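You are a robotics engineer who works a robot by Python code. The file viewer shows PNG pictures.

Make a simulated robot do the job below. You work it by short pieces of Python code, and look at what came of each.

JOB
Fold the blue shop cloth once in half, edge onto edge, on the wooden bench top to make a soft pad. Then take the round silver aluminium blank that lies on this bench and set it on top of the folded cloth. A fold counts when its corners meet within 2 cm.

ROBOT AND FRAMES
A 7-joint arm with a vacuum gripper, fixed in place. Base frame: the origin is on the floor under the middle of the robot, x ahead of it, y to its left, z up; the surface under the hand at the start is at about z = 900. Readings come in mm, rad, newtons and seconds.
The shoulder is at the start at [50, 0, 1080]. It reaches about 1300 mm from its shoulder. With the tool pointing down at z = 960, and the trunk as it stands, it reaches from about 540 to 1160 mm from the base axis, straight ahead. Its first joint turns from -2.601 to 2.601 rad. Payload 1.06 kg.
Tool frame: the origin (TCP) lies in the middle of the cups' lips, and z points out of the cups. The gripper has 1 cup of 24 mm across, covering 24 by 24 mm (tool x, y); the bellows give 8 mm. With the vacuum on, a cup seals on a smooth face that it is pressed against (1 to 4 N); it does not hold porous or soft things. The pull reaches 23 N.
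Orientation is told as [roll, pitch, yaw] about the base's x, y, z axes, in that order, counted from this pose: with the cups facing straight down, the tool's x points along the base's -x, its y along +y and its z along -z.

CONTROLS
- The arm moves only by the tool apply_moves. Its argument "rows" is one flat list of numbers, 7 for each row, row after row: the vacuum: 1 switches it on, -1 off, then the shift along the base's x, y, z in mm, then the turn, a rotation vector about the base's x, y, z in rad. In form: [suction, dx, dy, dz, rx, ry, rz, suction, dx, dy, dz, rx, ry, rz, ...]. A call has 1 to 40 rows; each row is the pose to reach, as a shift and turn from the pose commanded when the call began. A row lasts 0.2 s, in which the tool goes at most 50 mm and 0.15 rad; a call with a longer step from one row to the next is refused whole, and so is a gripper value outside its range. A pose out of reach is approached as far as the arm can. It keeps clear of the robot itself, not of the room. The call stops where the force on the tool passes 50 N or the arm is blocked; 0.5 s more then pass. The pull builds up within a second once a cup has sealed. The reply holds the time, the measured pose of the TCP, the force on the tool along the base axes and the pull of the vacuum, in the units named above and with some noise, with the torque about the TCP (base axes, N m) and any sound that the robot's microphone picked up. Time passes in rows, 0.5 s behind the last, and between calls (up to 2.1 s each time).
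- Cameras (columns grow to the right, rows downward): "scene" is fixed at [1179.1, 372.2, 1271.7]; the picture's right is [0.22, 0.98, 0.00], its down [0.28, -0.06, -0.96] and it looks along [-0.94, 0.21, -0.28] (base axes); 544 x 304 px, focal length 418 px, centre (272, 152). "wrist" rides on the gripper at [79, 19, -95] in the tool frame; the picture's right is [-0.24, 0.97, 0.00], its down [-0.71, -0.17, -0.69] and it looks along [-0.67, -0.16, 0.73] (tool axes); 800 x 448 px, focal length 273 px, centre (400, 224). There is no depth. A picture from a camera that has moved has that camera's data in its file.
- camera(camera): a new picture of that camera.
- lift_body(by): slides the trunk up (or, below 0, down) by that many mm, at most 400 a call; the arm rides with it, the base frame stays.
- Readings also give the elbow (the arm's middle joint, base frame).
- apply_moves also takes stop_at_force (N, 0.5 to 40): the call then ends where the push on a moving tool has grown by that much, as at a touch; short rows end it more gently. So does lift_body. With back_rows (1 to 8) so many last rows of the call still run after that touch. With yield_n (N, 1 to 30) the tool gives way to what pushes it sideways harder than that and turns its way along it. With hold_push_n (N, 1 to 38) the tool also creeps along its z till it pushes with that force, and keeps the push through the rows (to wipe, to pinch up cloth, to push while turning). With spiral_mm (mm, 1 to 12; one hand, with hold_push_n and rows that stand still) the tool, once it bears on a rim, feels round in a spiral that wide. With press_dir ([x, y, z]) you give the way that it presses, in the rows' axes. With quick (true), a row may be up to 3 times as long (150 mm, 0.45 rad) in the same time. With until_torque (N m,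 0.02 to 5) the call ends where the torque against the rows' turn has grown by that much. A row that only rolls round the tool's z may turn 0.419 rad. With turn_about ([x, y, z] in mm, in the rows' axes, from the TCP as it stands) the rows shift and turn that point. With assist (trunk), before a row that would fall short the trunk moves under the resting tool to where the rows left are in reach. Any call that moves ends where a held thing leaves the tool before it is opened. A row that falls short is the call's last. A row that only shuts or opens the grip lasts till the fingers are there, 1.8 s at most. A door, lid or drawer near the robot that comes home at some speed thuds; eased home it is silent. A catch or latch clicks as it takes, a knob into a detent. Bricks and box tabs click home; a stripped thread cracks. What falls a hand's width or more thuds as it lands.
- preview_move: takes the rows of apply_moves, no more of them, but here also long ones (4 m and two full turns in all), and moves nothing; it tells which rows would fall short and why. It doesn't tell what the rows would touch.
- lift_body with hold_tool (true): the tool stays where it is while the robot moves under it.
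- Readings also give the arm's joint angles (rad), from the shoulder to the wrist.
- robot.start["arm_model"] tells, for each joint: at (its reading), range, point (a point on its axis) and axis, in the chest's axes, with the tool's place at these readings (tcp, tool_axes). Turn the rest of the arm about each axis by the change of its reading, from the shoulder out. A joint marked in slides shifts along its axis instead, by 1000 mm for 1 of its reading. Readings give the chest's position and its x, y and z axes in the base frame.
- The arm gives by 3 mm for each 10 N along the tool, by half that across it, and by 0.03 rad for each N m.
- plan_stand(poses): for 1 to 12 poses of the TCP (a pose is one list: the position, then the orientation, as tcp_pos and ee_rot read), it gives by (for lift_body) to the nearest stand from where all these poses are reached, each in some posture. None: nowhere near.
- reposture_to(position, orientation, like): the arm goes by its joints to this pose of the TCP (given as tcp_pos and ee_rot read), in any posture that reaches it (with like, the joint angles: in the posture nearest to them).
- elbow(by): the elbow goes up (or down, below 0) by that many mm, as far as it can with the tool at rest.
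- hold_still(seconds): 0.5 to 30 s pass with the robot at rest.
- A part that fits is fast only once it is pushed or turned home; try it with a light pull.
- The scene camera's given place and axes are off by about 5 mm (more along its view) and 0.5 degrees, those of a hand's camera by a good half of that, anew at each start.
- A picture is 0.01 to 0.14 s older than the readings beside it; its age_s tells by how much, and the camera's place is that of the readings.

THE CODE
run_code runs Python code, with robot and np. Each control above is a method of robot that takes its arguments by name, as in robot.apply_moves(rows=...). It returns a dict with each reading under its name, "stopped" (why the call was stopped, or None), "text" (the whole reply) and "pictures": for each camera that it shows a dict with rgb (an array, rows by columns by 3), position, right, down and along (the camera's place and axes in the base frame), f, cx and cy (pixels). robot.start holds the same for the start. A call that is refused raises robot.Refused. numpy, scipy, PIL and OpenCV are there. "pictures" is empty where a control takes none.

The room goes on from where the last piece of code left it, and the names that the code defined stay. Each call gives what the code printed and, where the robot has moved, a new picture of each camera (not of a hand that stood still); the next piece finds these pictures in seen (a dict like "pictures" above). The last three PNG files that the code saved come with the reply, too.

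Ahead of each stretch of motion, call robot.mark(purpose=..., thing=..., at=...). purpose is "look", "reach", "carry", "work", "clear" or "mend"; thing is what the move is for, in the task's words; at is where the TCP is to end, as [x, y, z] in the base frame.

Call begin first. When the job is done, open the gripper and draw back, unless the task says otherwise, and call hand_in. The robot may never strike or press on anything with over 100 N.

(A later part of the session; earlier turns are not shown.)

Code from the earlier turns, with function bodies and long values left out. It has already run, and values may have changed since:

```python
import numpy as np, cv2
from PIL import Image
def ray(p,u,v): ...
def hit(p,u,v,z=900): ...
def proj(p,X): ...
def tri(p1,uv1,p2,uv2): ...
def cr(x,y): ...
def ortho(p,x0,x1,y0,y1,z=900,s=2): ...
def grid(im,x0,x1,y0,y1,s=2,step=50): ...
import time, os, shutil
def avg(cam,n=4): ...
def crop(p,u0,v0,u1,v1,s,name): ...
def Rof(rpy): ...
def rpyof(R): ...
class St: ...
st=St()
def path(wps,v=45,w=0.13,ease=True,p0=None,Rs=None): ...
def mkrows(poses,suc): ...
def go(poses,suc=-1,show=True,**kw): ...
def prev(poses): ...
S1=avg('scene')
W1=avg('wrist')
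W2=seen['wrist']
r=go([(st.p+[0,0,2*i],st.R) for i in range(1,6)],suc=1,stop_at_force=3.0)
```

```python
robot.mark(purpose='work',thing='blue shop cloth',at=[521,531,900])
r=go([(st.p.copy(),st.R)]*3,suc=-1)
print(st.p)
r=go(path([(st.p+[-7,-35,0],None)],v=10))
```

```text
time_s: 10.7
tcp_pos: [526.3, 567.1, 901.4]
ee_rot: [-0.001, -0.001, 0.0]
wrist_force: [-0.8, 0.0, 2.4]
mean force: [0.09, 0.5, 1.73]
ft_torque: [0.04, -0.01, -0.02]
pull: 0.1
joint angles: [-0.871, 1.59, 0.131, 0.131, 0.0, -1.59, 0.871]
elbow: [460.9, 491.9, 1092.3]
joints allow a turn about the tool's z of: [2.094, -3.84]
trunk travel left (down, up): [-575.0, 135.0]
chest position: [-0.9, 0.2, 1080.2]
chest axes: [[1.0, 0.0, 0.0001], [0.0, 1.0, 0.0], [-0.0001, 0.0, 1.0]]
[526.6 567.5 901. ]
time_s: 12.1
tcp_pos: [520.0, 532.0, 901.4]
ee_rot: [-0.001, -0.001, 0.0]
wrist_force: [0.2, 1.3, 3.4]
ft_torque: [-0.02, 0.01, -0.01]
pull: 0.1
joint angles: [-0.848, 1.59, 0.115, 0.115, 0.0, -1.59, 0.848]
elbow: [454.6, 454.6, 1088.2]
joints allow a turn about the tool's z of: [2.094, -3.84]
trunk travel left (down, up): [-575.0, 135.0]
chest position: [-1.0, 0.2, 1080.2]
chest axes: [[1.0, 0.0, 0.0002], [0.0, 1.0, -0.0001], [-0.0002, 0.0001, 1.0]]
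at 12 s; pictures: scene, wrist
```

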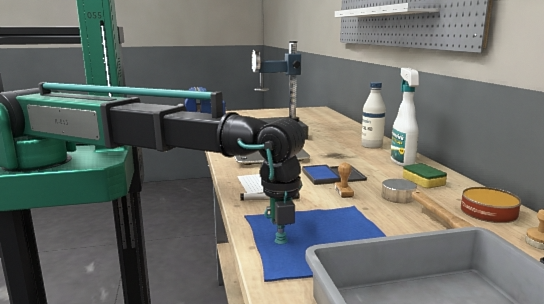

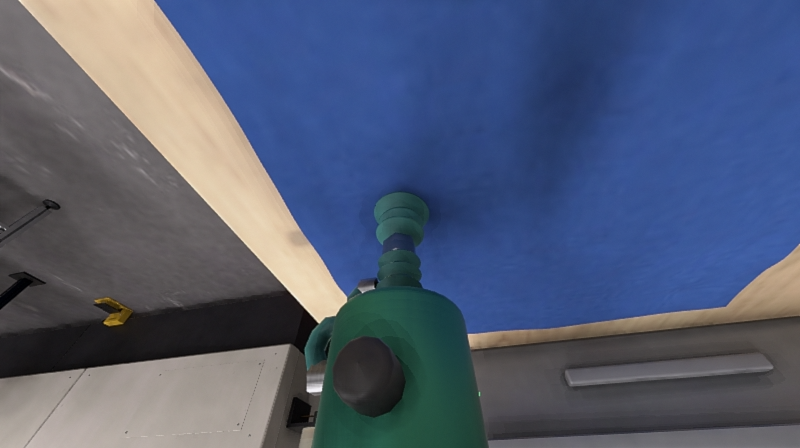

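```python
robot.mark(purpose='work',thing='blue shop cloth',at=[508,463,901])
r=go(path([((508,463,901),None)],v=14))
S3=avg('scene');W3=avg('wrist')
crop(S3,190,170,370,304,8,'a.png')
```

```text
time_s: 14.0
tcp_pos: [508.9, 462.6, 900.3]
ee_rot: [-0.001, -0.001, 0.0]
wrist_force: [0.0, 1.5, 2.1]
ft_torque: [0.02, -0.01, -0.01]
pull: 0.1
joint angles: [-0.789, 1.592, 0.086, 0.086, 0.0, -1.592, 0.789]
elbow: [435.6, 393.2, 1092.5]
joints allow a turn about the tool's z of: [2.094, -3.665]
trunk travel left (down, up): [-575.0, 135.0]
chest position: [-0.9, 0.2, 1080.2]
chest axes: [[1.0, 0.0, 0.0001], [0.0, 1.0, -0.0001], [-0.0001, 0.0001, 1.0]]
at 14 s; pictures: scene, wrist, a.png
```

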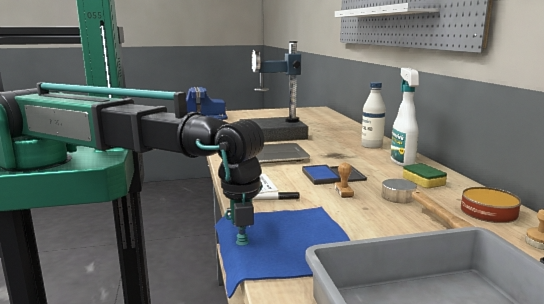

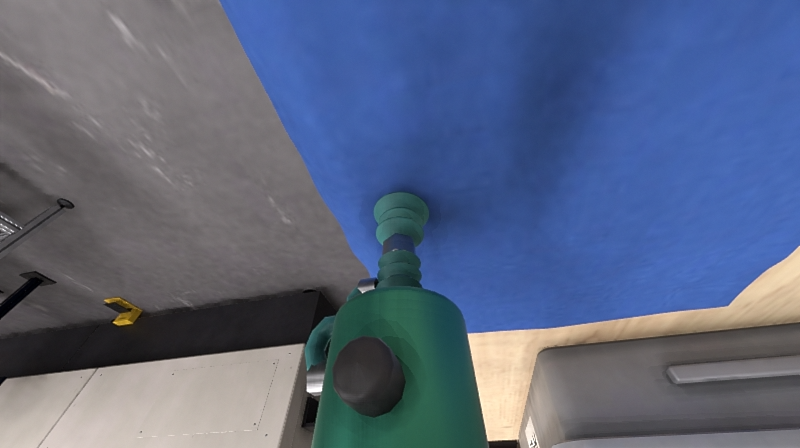

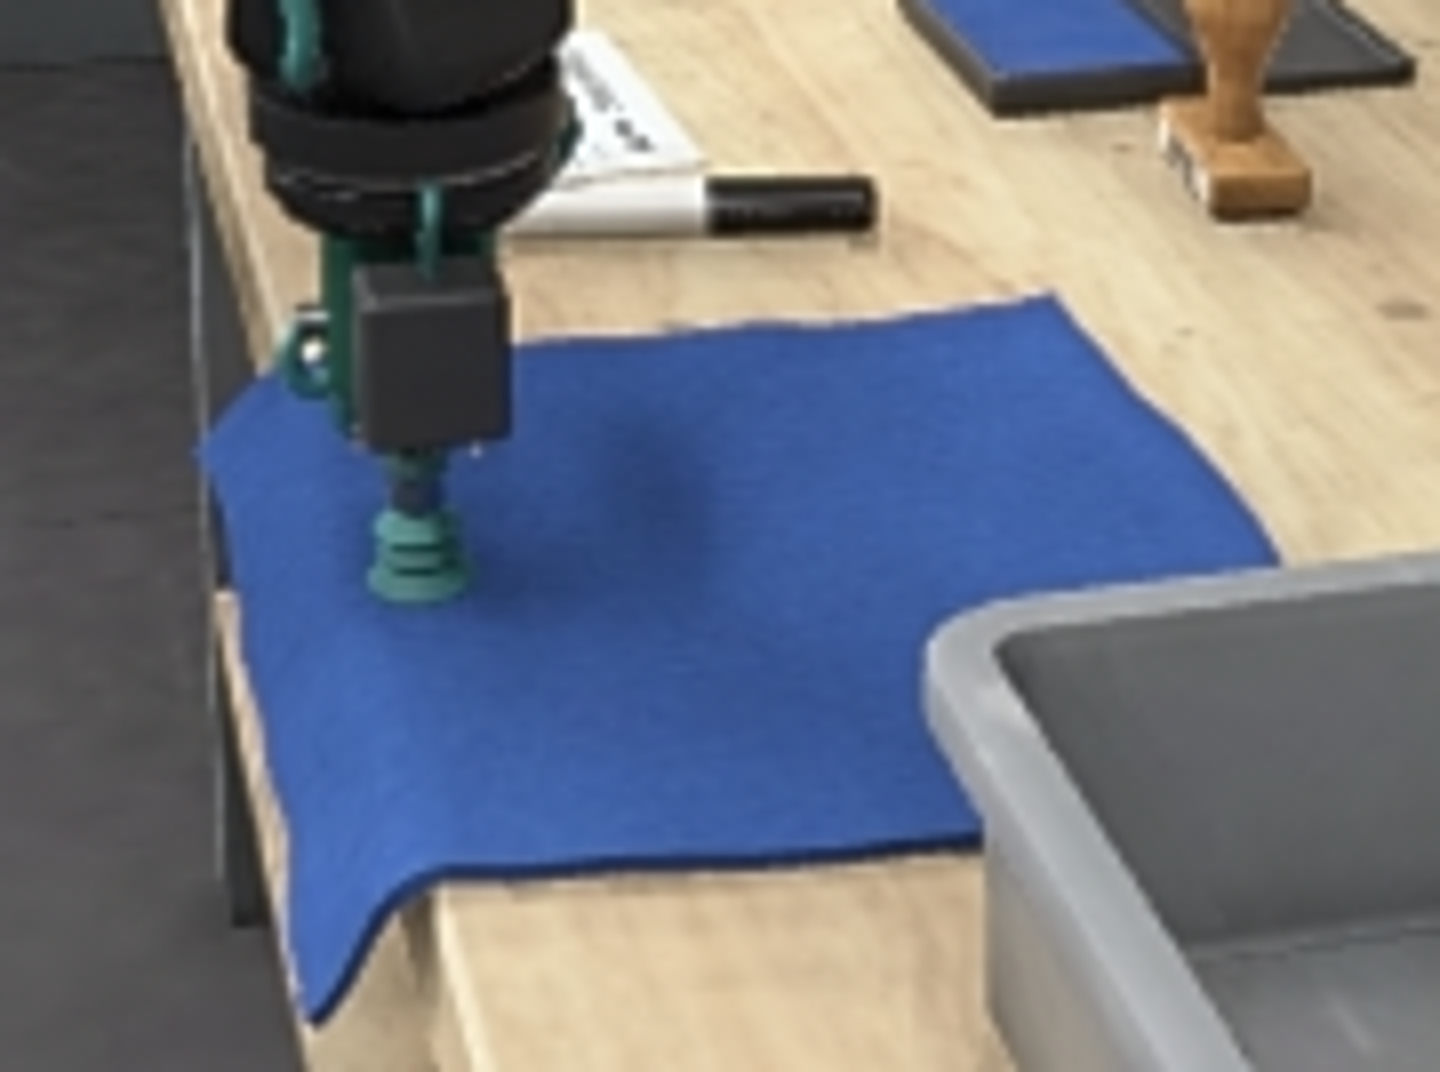

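```python
def hitx(p,u,v,x):
    o,d=ray(p,u,v); return o+d*(x-o[0])/d[0]
def c8(x,y): return (190+x/8-.5,170+y/8-.5)
# scene camera check: TCP and known corners
print(proj(S3,[508.3,462.8,902]), c8(420,582))
print(proj(S1,[[407.6,515.9,902],[413.9,756,902],[646.8,508.7,902]]),cr(203,327),cr(745,277),cr(337,655))
pts=[(980,832),(800,845),(600,860),(440,872),(410,878),(385,900),(360,945),(335,990),(312,1018)]
x0=hit(S3,*c8(600,860),903)[0]
for q in pts: print(hitx(S3,*c8(*q),x0))
print('bench edge',hit(S3,*c8(440,930),900),hit(S3,*c8(485,1070),900))
print('D',hit(S3,*c8(1052,293),903),'A',hitx(S3,*c8(197,452),hit(S3,*c8(520,347),903)[0]))
print('C',hit(W3,731,305,903), hit(W2,731,305,903))
crop(S3,215,265,265,304,24,'a.png')
Image.fromarray(grid(ortho(W3,380,760,380,800,z=903,s=2.5),380,760,380,800,s=2.5)).save('o.png')
```

```text
[[240.  242.9]] (242.0, 242.25)
[[258.5 216.6]
 [368.4 207.3]
 [283.5 283.6]] (260.1, 214.9) (368.5, 204.9) (286.9, 280.5)
[624.9 561.  898.4]
[624.9 524.  900.7]
[624.9 483.9 903. ]
[624.9 452.7 904.8]
[624.9 446.9 904.3]
[624.9 442.  900.2]
[624.9 436.9 891. ]
[624.9 431.9 881.8]
[624.9 427.3 876.3]
bench edge [636.4 450.8 900. ] [679.6 452.  900. ]
D [387.7 657.5 903. ] A [390.4 426.  882. ]
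C [632.6 651.8 903. ] [649.6 753.6 903. ]
at 14 s; pictures: a.png, o.png
```

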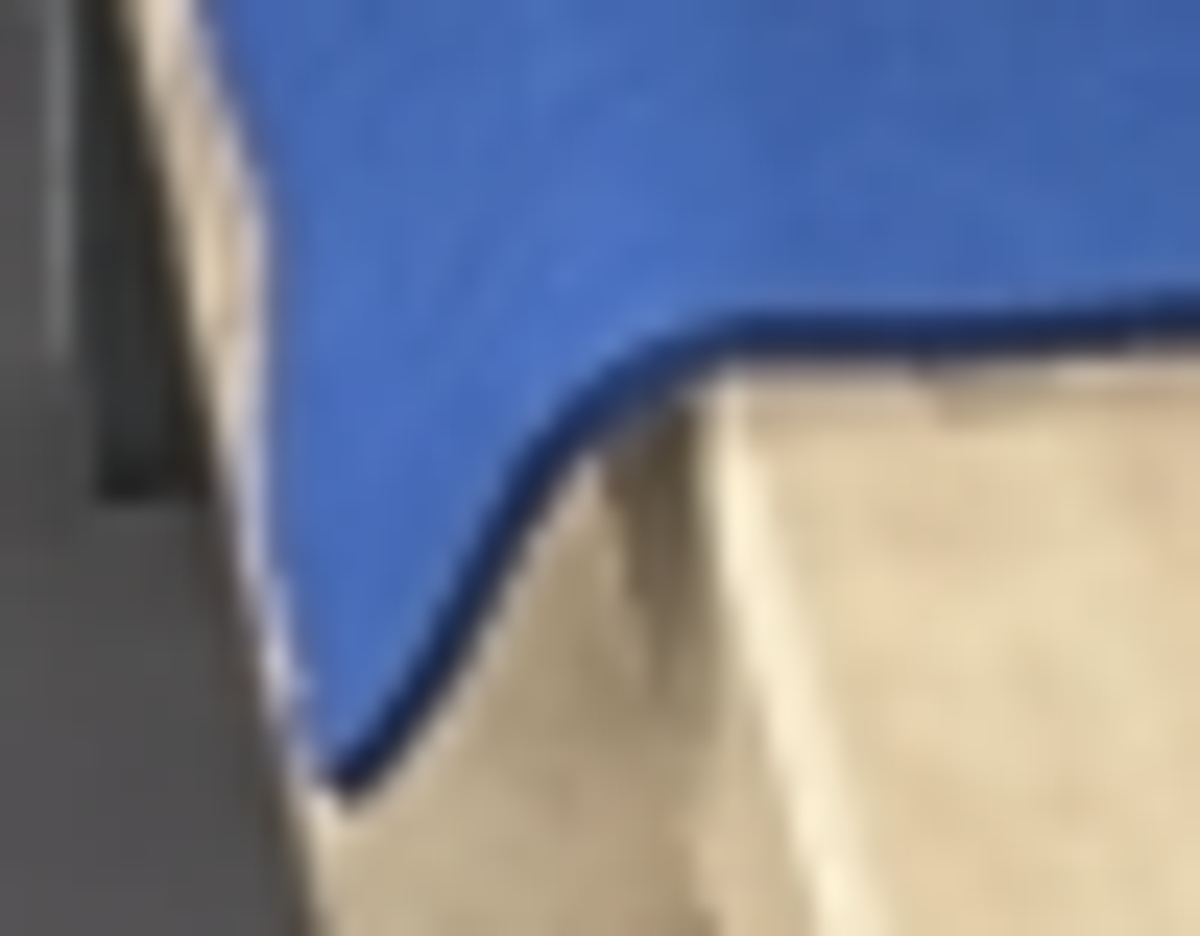

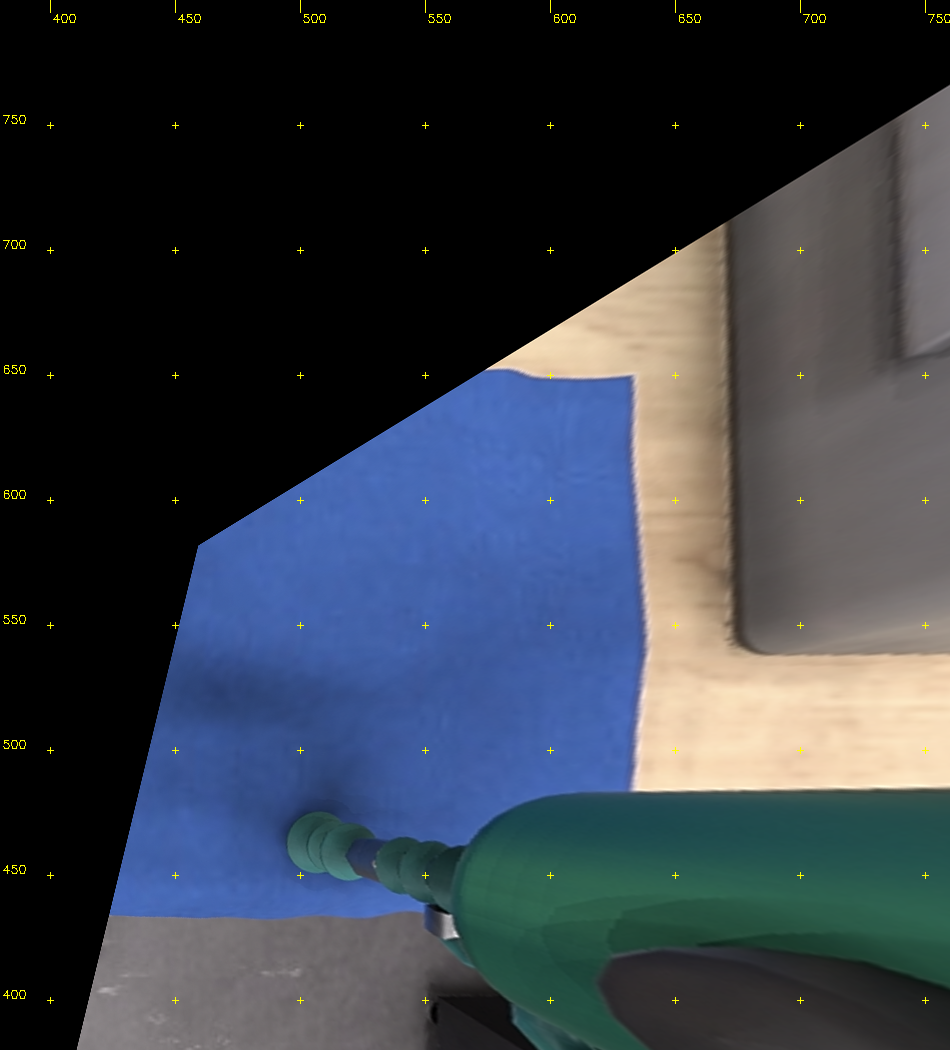

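```python
src=r'''
import numpy as np, cv2
from scipy.interpolate import PchipInterpolator
import scipy.sparse as sp
G=9810.
class Cloth:
    # units mm, s, vertex mass 1. bench top z=0 for y>0
    def __init__(s,n=9,L=240.,over=37.,kb=1.0,mu_t=0.5,mu_c=1.0,diag='same',bend='quad',ks=1.5e5,kshear=1.0,damp=3.0,sub=5,rad=1.5):
        s.n=n;h=L/(n-1);s.h=h;s.rad=rad
        I,J=np.meshgrid(range(n),range(n),indexing='ij')
        s.x=np.c_[I.ravel()*h-L/2,J.ravel()*h-over,np.full(n*n,rad)].astype(float);s.v=np.zeros_like(s.x)
        id=lambda i,j:i*n+j;T=[]
        for i in range(n-1):
            for j in range(n-1):
                f={'same':0,'other':1,'alt':(i+j)%2}[diag]
                if f==0:T+=[(id(i,j),id(i+1,j),id(i+1,j+1)),(id(i,j),id(i+1,j+1),id(i,j+1))]
                else:T+=[(id(i,j),id(i+1,j),id(i,j+1)),(id(i+1,j),id(i+1,j+1),id(i,j+1))]
        s.T=np.array(T);E={}
        for t in T:
            for a in range(3):E.setdefault(tuple(sorted((t[a],t[(a+1)%3]))),[]).append(t[(a+2)%3])
        e=np.array(list(E));N=n*n
        s.D=np.zeros((len(e),N));s.D[range(len(e)),e[:,0]]=1;s.D[range(len(e)),e[:,1]]=-1
        s.l0=np.linalg.norm(s.D@s.x,axis=1);s.ks=np.where(s.l0>1.2*h,ks*kshear,ks)
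        s.D=sp.csr_matrix(s.D);s.DT=s.D.T.tocsr()
        Q=np.zeros((N,N))
        cot=lambda a,b:a@b/np.linalg.norm(np.cross(a,b))
        if bend=='quad':
            for (a,b),o in E.items():
                if len(o)<2:continue
                x0,x1,x2,x3=s.x[[a,b,o[0],o[1]]]
                e0=x1-x0;c01=cot(e0,x2-x0);c02=cot(e0,x3-x0);c03=cot(-e0,x2-x1);c04=cot(-e0,x3-x1)
                K=np.array([c03+c04,c01+c02,-c01-c03,-c02-c04]);ii=[a,b,o[0],o[1]]
                Q[np.ix_(ii,ii)]+=np.outer(K,K)
        else:
            for i in range(n):
                for j in range(1,n-1):
                    K=np.array([1,-2,1.])
                    for ii in ([id(i,j-1),id(i,j),id(i,j+1)],[id(j-1,i),id(j,i),id(j+1,i)]):Q[np.ix_(ii,ii)]+=np.outer(K,K)*(n-1)/n
        s.Q=Q*kb*G/30*(30/h)**4*0.7
        # sample points
        m=(n-1)*sub+1;W=np.zeros((m*m,N));k=0
        for a in range(m):
            for b in range(m):
                i=min(a//sub,n-2);j=min(b//sub,n-2);u=a/sub-i;v=b/sub-j
                f={'same':0,'other':1,'alt':(i+j)%2}[diag]
                if f==0:
                    w={id(i,j):1-u,id(i+1,j):u-v,id(i+1,j+1):v} if u>=v else {id(i,j):1-v,id(i,j+1):v-u,id(i+1,j+1):u}
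                else:
                    w={id(i,j):1-u-v,id(i+1,j):u,id(i,j+1):v} if u+v<=1 else {id(i+1,j+1):u+v-1,id(i+1,j):1-v,id(i,j+1):1-u}
                for q,ww in w.items():W[k,q]+=ww
                k+=1
        s.W=W;s.m=m;s.sub=sub
        s.mu_t=mu_t;s.mu_c=mu_c;s.damp=damp
        s.at=np.zeros((N,3));s.ac=np.zeros((m*m,3));s.ae=np.zeros((len(e),3));s.e=e
        s.snaps=[];s.sdf=tool_sdf;s.reach=60
    def fric(s,anc,nrm,fn,vrel,mu,k,dt):
        anc=anc+vrel*dt;anc-=nrm*(anc*nrm).sum(1)[:,None]
        vt=vrel-nrm*(vrel*nrm).sum(1)[:,None]
        f=-k*anc-k*0.001*vt;mag=np.sqrt((f*f).sum(1))+1e-9;sc=np.minimum(1,mu*fn/mag)
        am=np.sqrt((anc*anc).sum(1))*k+1e-9
        return anc*np.minimum(1,mu*fn/am)[:,None],f*sc[:,None]
    def run(s,T,traj=None,dt=8e-4,snap=None):
        ns=int(T/dt);kc=1.2e5;kt=2e5
        if traj is not None:
            tt=np.arange(ns+2)*dt;Ps,Rs=traj(tt)
        up=np.tile([0,0,1.],(len(s.x),1));idx=np.zeros(0,int);ea,eb=s.e.T
        for it in range(ns):
            x=s.x;v=s.v
            d=s.D@x;l=np.sqrt((d*d).sum(1));u=d/l[:,None]
            f=-(s.DT@(u*(s.ks*(l-s.l0)+s.ks*4e-4*((s.D@v)*u).sum(1))[:,None]))-s.Q@(x+0.02*v)-s.damp*v
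            f[:,2]-=G
            pen=s.rad-x[:,2];fn=np.where((pen>0)&(x[:,1]>0)&(pen<6),np.maximum(kt*pen-300*v[:,2],0),0)
            s.at,ft=s.fric(s.at,up,fn,v,s.mu_t,kt,dt);f+=ft;f[:,2]+=fn
            # edges against the bench's front edge
            ya=x[ea,1];yb=x[eb,1];c=np.nonzero((ya*yb<0)&(np.minimum(x[ea,2],x[eb,2])<s.rad))[0]
            if len(c):
                A=x[ea[c]];B=x[eb[c]];dd=(B-A)[:,1:];t=np.clip(-(A[:,1:]*dd).sum(1)/(dd*dd).sum(1),0,1)[:,None]
                P=A+(B-A)*t;nr=np.c_[np.zeros(len(c)),-dd[:,1],dd[:,0]];nr*=np.sign(nr[:,2:3]+1e-12)/np.sqrt((nr*nr).sum(1))[:,None]
                V=v[ea[c]]*(1-t)+v[eb[c]]*t;pen=s.rad-(P*nr).sum(1)
                fn=np.where(pen>0,np.maximum(0.5*kt*pen-100*(V*nr).sum(1),0),0)
                s.ae[c],ft=s.fric(s.ae[c],nr,fn,V,s.mu_t,0.5*kt,dt);F=ft+nr*fn[:,None]
                np.add.at(f,ea[c],F*(1-t));np.add.at(f,eb[c],F*t)
            if traj is not None:
                p=Ps[it];R=Rs[it]
                if it%8==0:
                    q=(s.W@x-p)@R;dist=s.sdf(q,False);new=np.nonzero(dist<s.rad+5)[0]
                    s.ac[np.setdiff1d(idx,new)]=0;idx=new;Wi=s.W[idx]
                if len(idx):
                    X=Wi@x;q=(X-p)@R;dist,nr=s.sdf(q,True);nr=nr@R.T
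                    V=Wi@v-(Ps[it+1]+q@Rs[it+1].T-X)/dt;pen=s.rad-dist
                    act=(pen>0);kk=kc/max(1,(Wi[act].sum(0).max() if act.any() else 1)/3)
                    fn=np.where(act,np.maximum(kk*pen-kk*5e-4*(V*nr).sum(1),0),0)
                    s.ac[idx],ft=s.fric(s.ac[idx],nr,fn,V,s.mu_c,kk*0.7,dt)
                    f+=Wi.T@(ft+nr*fn[:,None])
            s.v=v+f*dt;s.x=x+s.v*dt
            if snap and it%int(snap/dt)==0:s.snaps.append((s.x.copy(),(Ps[it],Rs[it]) if traj is not None else None))
    def corners(s):
        n=s.n;return s.x[[0,n*(n-1),n*n-1,n-1]]  # A B C D
    def err(s):
        A,B,C,D=s.corners();return np.r_[(A-D)[:2],(B-C)[:2]]
CYL=[(12,-20,0),(8,-58,-20),(20,-108,-58),(37,-200,-108)]
def tool_sdf(q,grad):
    r=np.sqrt(q[:,0]**2+q[:,1]**2)+1e-9;z=q[:,2];best=np.full(len(q),1e9)
    if grad:gr=np.zeros(len(q));gz=np.zeros(len(q))
    for R,z0,z1 in CYL:
        a=r-R+1.5;zc=z-(z0+z1)/2;b=np.abs(zc)-(z1-z0)/2+1.5
        ap=np.maximum(a,0);bp=np.maximum(b,0);o=np.sqrt(ap*ap+bp*bp);d=o+np.minimum(np.maximum(a,b),0)-1.5
        if grad:
            m=d<best;out=o>0;oo=o+1e-12
            gr=np.where(m,np.where(out,ap/oo,a>b),gr);gz=np.where(m,np.where(out,bp/oo,a<=b)*np.sign(zc),gz)
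        best=np.minimum(best,d)
    if not grad:return best
    return best,np.c_[gr*q[:,0]/r,gr*q[:,1]/r,gz]
def mktraj(keys):
    # keys: t,x,y,z,tilt(deg; 90=pointing +y, 0=down)[,yaw deg]
    from scipy.spatial.transform import Rotation as Rot
    K=np.array(keys,float);f=PchipInterpolator(K[:,0],K[:,1:])
    def tr(t):
        q=f(np.clip(t,K[0,0],K[-1,0]));yaw=q[:,4] if q.shape[1]>4 else 0*q[:,0];spin=q[:,5] if q.shape[1]>5 else 0*q[:,0]
        R=Rot.from_euler('ZXZ',np.radians(np.c_[yaw,q[:,3],spin])).as_matrix()@np.diag([-1.,1,-1])
        return q[:,:3],R
    return tr
def draw(c,x,tool,view,size=(300,220),sc=0.75):
    az,el=np.radians(view);r=np.array([-np.sin(az),np.cos(az),0]);fw=-np.array([np.cos(az)*np.cos(el),np.sin(az)*np.cos(el),np.sin(el)]);up=np.cross(r,fw)
    P=lambda X:np.c_[size[0]/2+sc*((X-[0,90,25])@r),size[1]/2-sc*((X-[0,90,25])@up)].astype(np.int32)
    im=np.full((size[1],size[0],3),255,np.uint8)
    cv2.fillPoly(im,[P(np.array([[-170,0,0],[170,0,0],[170,260,0],[-170,260,0.]]))],(230,210,170))
    items=[]
    for t in c.T:
        X=x[t];nn=np.cross(X[1]-X[0],X[2]-X[0]);nn/=np.linalg.norm(nn);fr=nn@fw<0;sh=0.55+0.45*abs(nn@np.array([.3,-.3,.9]))
        items.append((X.mean(0)@fw-(0 if fr else 3),P(X),tuple(int(k*sh) for k in ((70,110,255) if fr else (255,130,70))),1))
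    if tool is not None:
        p,R=tool
        for Rr,z0,z1 in CYL[:3]:
            for z in np.arange(z0,z1+1,4):
                a=np.linspace(0,6.28,14);X=p+np.c_[Rr*np.cos(a),Rr*np.sin(a),0*a+z]@R.T
                items.append((X.mean(0)@fw,P(X),(20,140,100),2))
    for _,pp,col,k in sorted(items,key=lambda a:-a[0]):
        cv2.fillPoly(im,[pp],col);cv2.polylines(im,[pp],True,(40,40,40) if k==1 else col,1)
    return im
def film(c,k=6,views=((0,3),(25,35))):
    ii=np.linspace(0,len(c.snaps)-1,k).round().astype(int)
    return np.vstack([np.hstack([draw(c,*c.snaps[i],v) for i in ii]) for v in views])
'''
open('csim.py','w').write(src)
import importlib,sys
sys.path.insert(0,'.')
os.environ['OMP_NUM_THREADS']='1'
import csim; importlib.reload(csim)
for kb in (0.3,0.6,1,1.5):
    t0=time.time();c=csim.Cloth(kb=kb,over=40);c.run(1.2)
    print(kb,c.x[72:76,1:].ravel(),time.time()-t0)
r=robot.camera(camera='scene')
```

```text
0.3 [106.6   1.5  77.2   2.3  61.7  27.9  75.7   1.5] 0.47228550910949707
0.6 [-12.5 -31.3  -8.3  -1.5  20.1   8.   49.4   1.5] 0.5682148933410645
1 [-17.9 -29.9  -8.7  -1.3  20.1   7.   49.6   1.5] 0.5937824249267578
1.5 [-23.6 -27.8  -9.7  -1.2  19.5   5.9  49.3   1.5] 0.5628607273101807
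at 14 s; pictures: none, as the robot has not moved
```

```python
def trial(keys,settle=1.0,snap=0.1,**kw):
    c=csim.Cloth(**kw);c.run(0.8)
    c.run(keys[-1][0]+settle,csim.mktraj(keys),snap=snap);return c
k1=[(0,0,-4,-50,90),(0.8,0,-4,10,90),(1.4,0,15,55,85),(2.0,0,60,80,70),(2.6,0,120,70,40),(3.2,0,170,35,15),(3.8,0,215,12,0),(4.2,0,240,15,0)]
ims=[]
for kw in (dict(kb=1.3,over=40),dict(kb=0.7,over=40),dict(kb=1.3,over=40,bend='line')):
    t0=time.time();c=trial(k1,**kw);print(kw,c.err(),c.corners()[2:],time.time()-t0);ims.append(csim.film(c,7))
Image.fromarray(np.vstack(ims)).save('f.png')
```

```text
{'kb': 1.3, 'over': 40} [  -0.3   -0.2 -119.5 -120.1] [[ 120.6  201.4    1.5]
 [-119.3  200.2    1.5]] 4.054417848587036
{'kb': 0.7, 'over': 40} [  -0.8   59.4 -122.6  -50.7] [[ 125.   208.8    1.5]
 [-114.7  213.     1.5]] 4.701344728469849
{'kb': 1.3, 'over': 40, 'bend': 'line'} [   1.4    1.2 -102.7 -134.6] [[ 115.1  294.1    1.5]
 [-122.6  261.     1.5]] 5.042957544326782
at 14 s; pictures: none, as the robot has not moved
```

View /workdir/runs/start0/f.png

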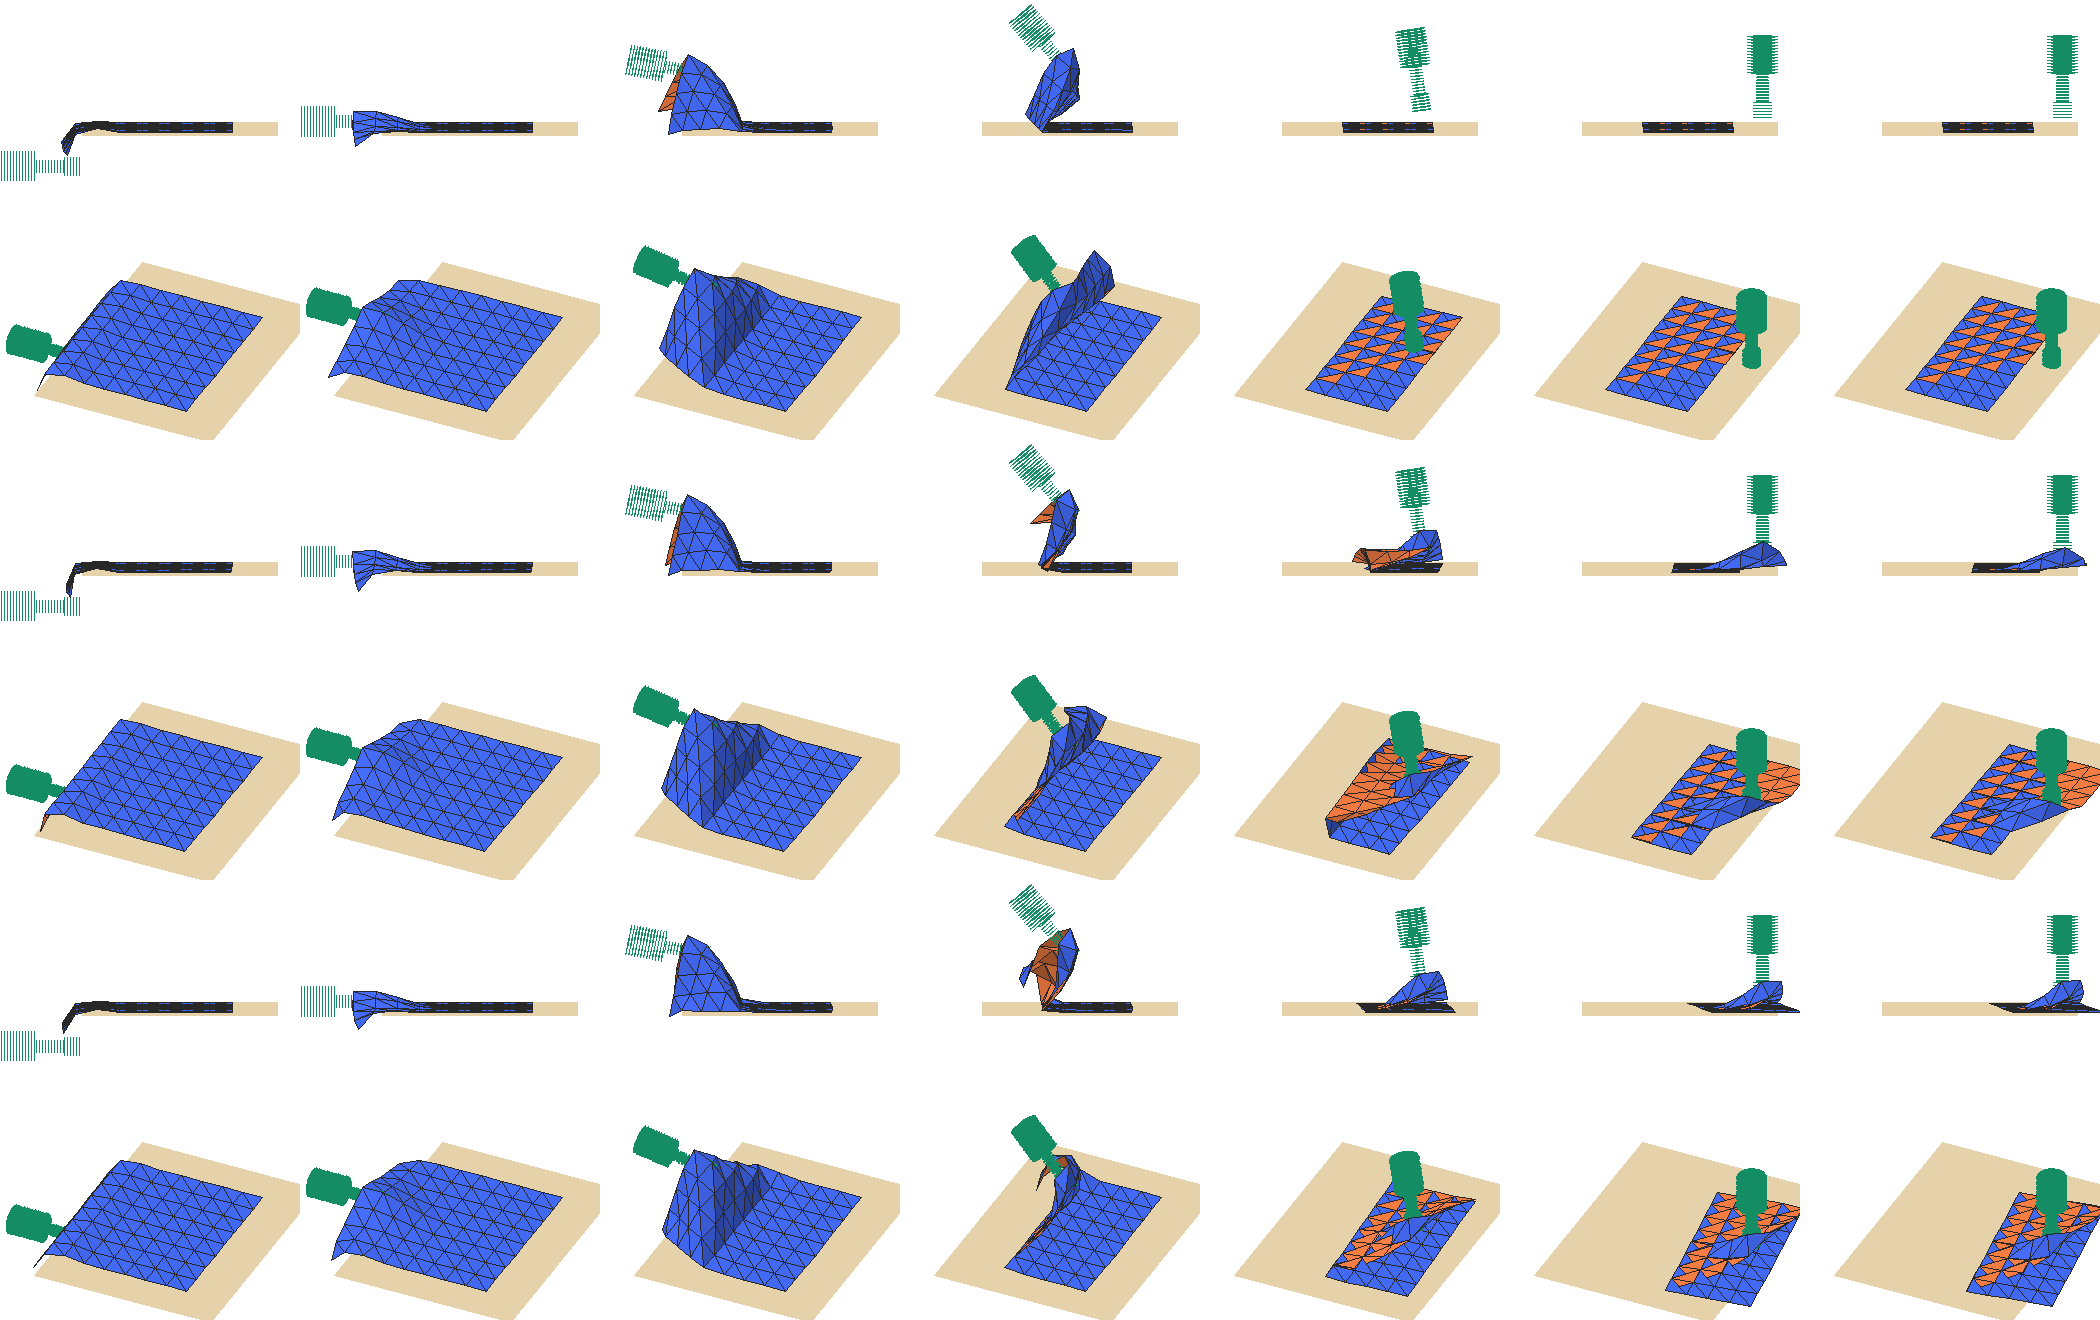

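```python
def enh(im,sig=2):
    b=im[...,2].astype(float);m=(im[...,2].astype(int)-im[...,0]>45)&(im[...,2].astype(int)-im[...,1]>30)
    g=cv2.GaussianBlur(b*m,(0,0),sig)/(cv2.GaussianBlur(m*1.,(0,0),sig)+1e-6)
    lo,hi=np.percentile(g[m],[3,99]);o=np.clip((g-lo)/(hi-lo),0,1)*255*m
    return cv2.applyColorMap(o.astype(np.uint8),cv2.COLORMAP_TURBO)[...,::-1]
a=enh(ortho(W1,390,680,490,780,z=903,s=2.5),4);b=enh(ortho(S3,370,660,390,680,z=903,s=2.5),4)
Image.fromarray(np.hstack([a,b])).save('a.png')
Image.fromarray(enh(W3['rgb'],3)).resize((1600,896)).save('b.png')
def off(k,x): return [(q[0],x,*q[2:]) for q in k]
for x in (30,55):
  for kw in (dict(kb=1.3,over=40),dict(kb=0.7,over=40),dict(kb=1.3,over=40,bend='line')):
    c=trial(off(k1,x),**kw);print(x,kw,c.err(),c.corners()[2:,1])
```

```text
30 {'kb': 1.3, 'over': 40} [ 0.6 -0.2  0.7 -0.2] [206.3 198. ]
30 {'kb': 0.7, 'over': 40} [  0.1  -0.  -87.2 -92.7] [204.3 197.2]
30 {'kb': 1.3, 'over': 40, 'bend': 'line'} [   1.8    1.7  -47.5 -110.5] [310.6 212.7]
55 {'kb': 1.3, 'over': 40} [ 0.4 -0.2  0.5 -0.1] [210.9 195.7]
55 {'kb': 0.7, 'over': 40} [0.5 0.2 0.6 0. ] [267.3 184.2]
55 {'kb': 1.3, 'over': 40, 'bend': 'line'} [ 0.6 -0.1  0.5  0. ] [252.2 191. ]
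at 14 s; pictures: a.png, b.png
```

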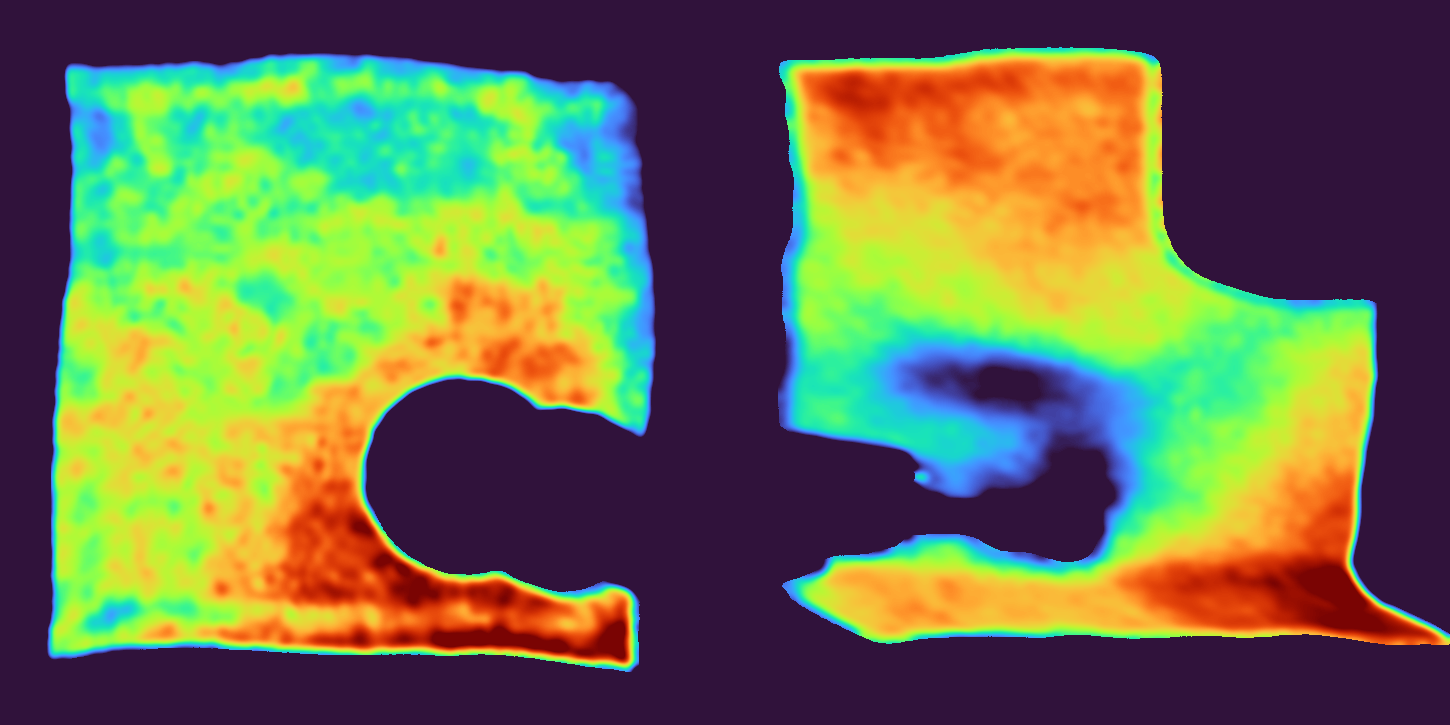

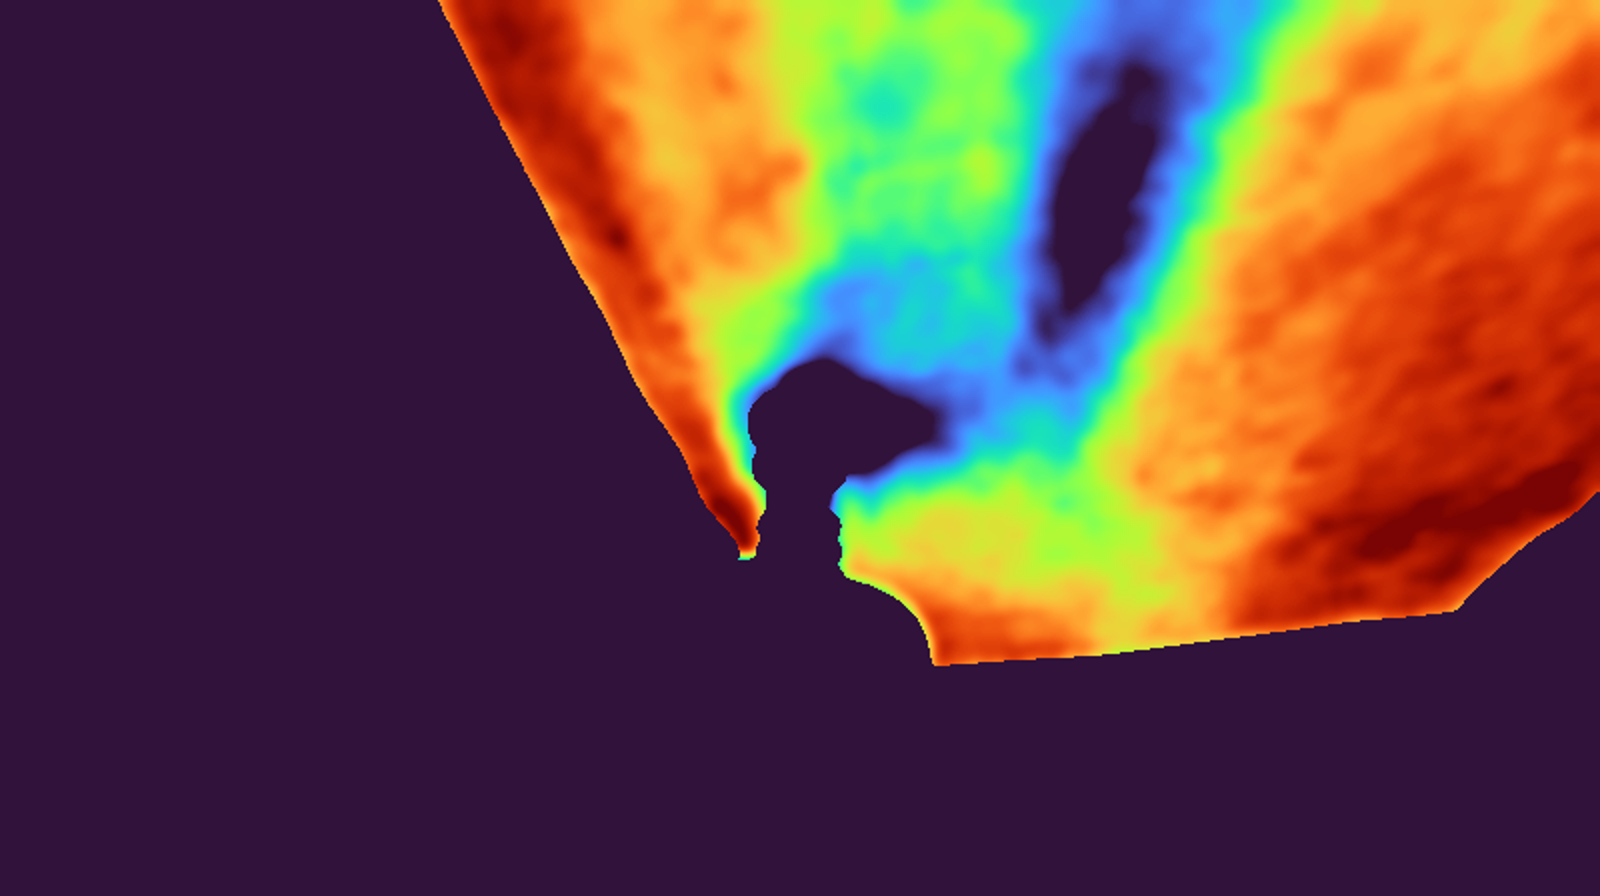

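```python
ims=[]
for x in (0,40):
  row=[]
  for kw in (dict(diag='same'),dict(diag='other'),dict(diag='alt'),dict(diag='same',kshear=0.003),dict(diag='same',n=13,sub=3,kb=1.0,ks=1.5e5)):
    k=[(0,x,-4,-50,90),(0.8,x,-4,10,90),(1.4,x,12,50,85)]
    kk=dict(kb=1.3,over=40);kk.update(kw)
    c=csim.Cloth(**kk);dt=8e-4 if c.n==9 else 5e-4;c.run(0.8,dt=dt);c.run(2.0,csim.mktraj(k),snap=0.1,dt=dt)
    print(x,kw,c.corners()[:2].ravel())
    row.append(np.vstack([csim.draw(c,*c.snaps[-1],v,size=(380,260),sc=1.1) for v in ((-90,40),(-5,25))]))
  ims.append(np.hstack(row))
Image.fromarray(np.vstack(ims)).save('f2.png')
```

```text
0 {'diag': 'same'} [-90.2 -38.5  -7.   83.1 -31.7 -14.8]
0 {'diag': 'other'} [-83.1 -31.7 -14.8  90.2 -38.5  -7. ]
0 {'diag': 'alt'} [-84.5 -31.6 -14.7  84.5 -31.6 -14.7]
0 {'diag': 'same', 'kshear': 0.003} [-88.2 -34.2  -4.2  81.2 -26.7 -15. ]
0 {'diag': 'same', 'n': 13, 'sub': 3, 'kb': 1.0, 'ks': 150000.0} [-91.  -40.5  -6.6  82.8 -34.  -16.9]
40 {'diag': 'same'} [-94.4 -37.8 -14.1  77.5 -29.4   8.6]
40 {'diag': 'other'} [-94.1 -34.9 -19.1 103.8 -35.9  36.8]
40 {'diag': 'alt'} [-94.  -31.9 -21.4  86.  -36.4  20.3]
40 {'diag': 'same', 'kshear': 0.003} [-86.8 -31.  -12.1  79.9 -28.7   0.7]
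40 {'diag': 'same', 'n': 13, 'sub': 3, 'kb': 1.0, 'ks': 150000.0} [-102.8  -46.    -2.5   69.6  -30.9   -0.5]
at 14 s; pictures: f2.png
```

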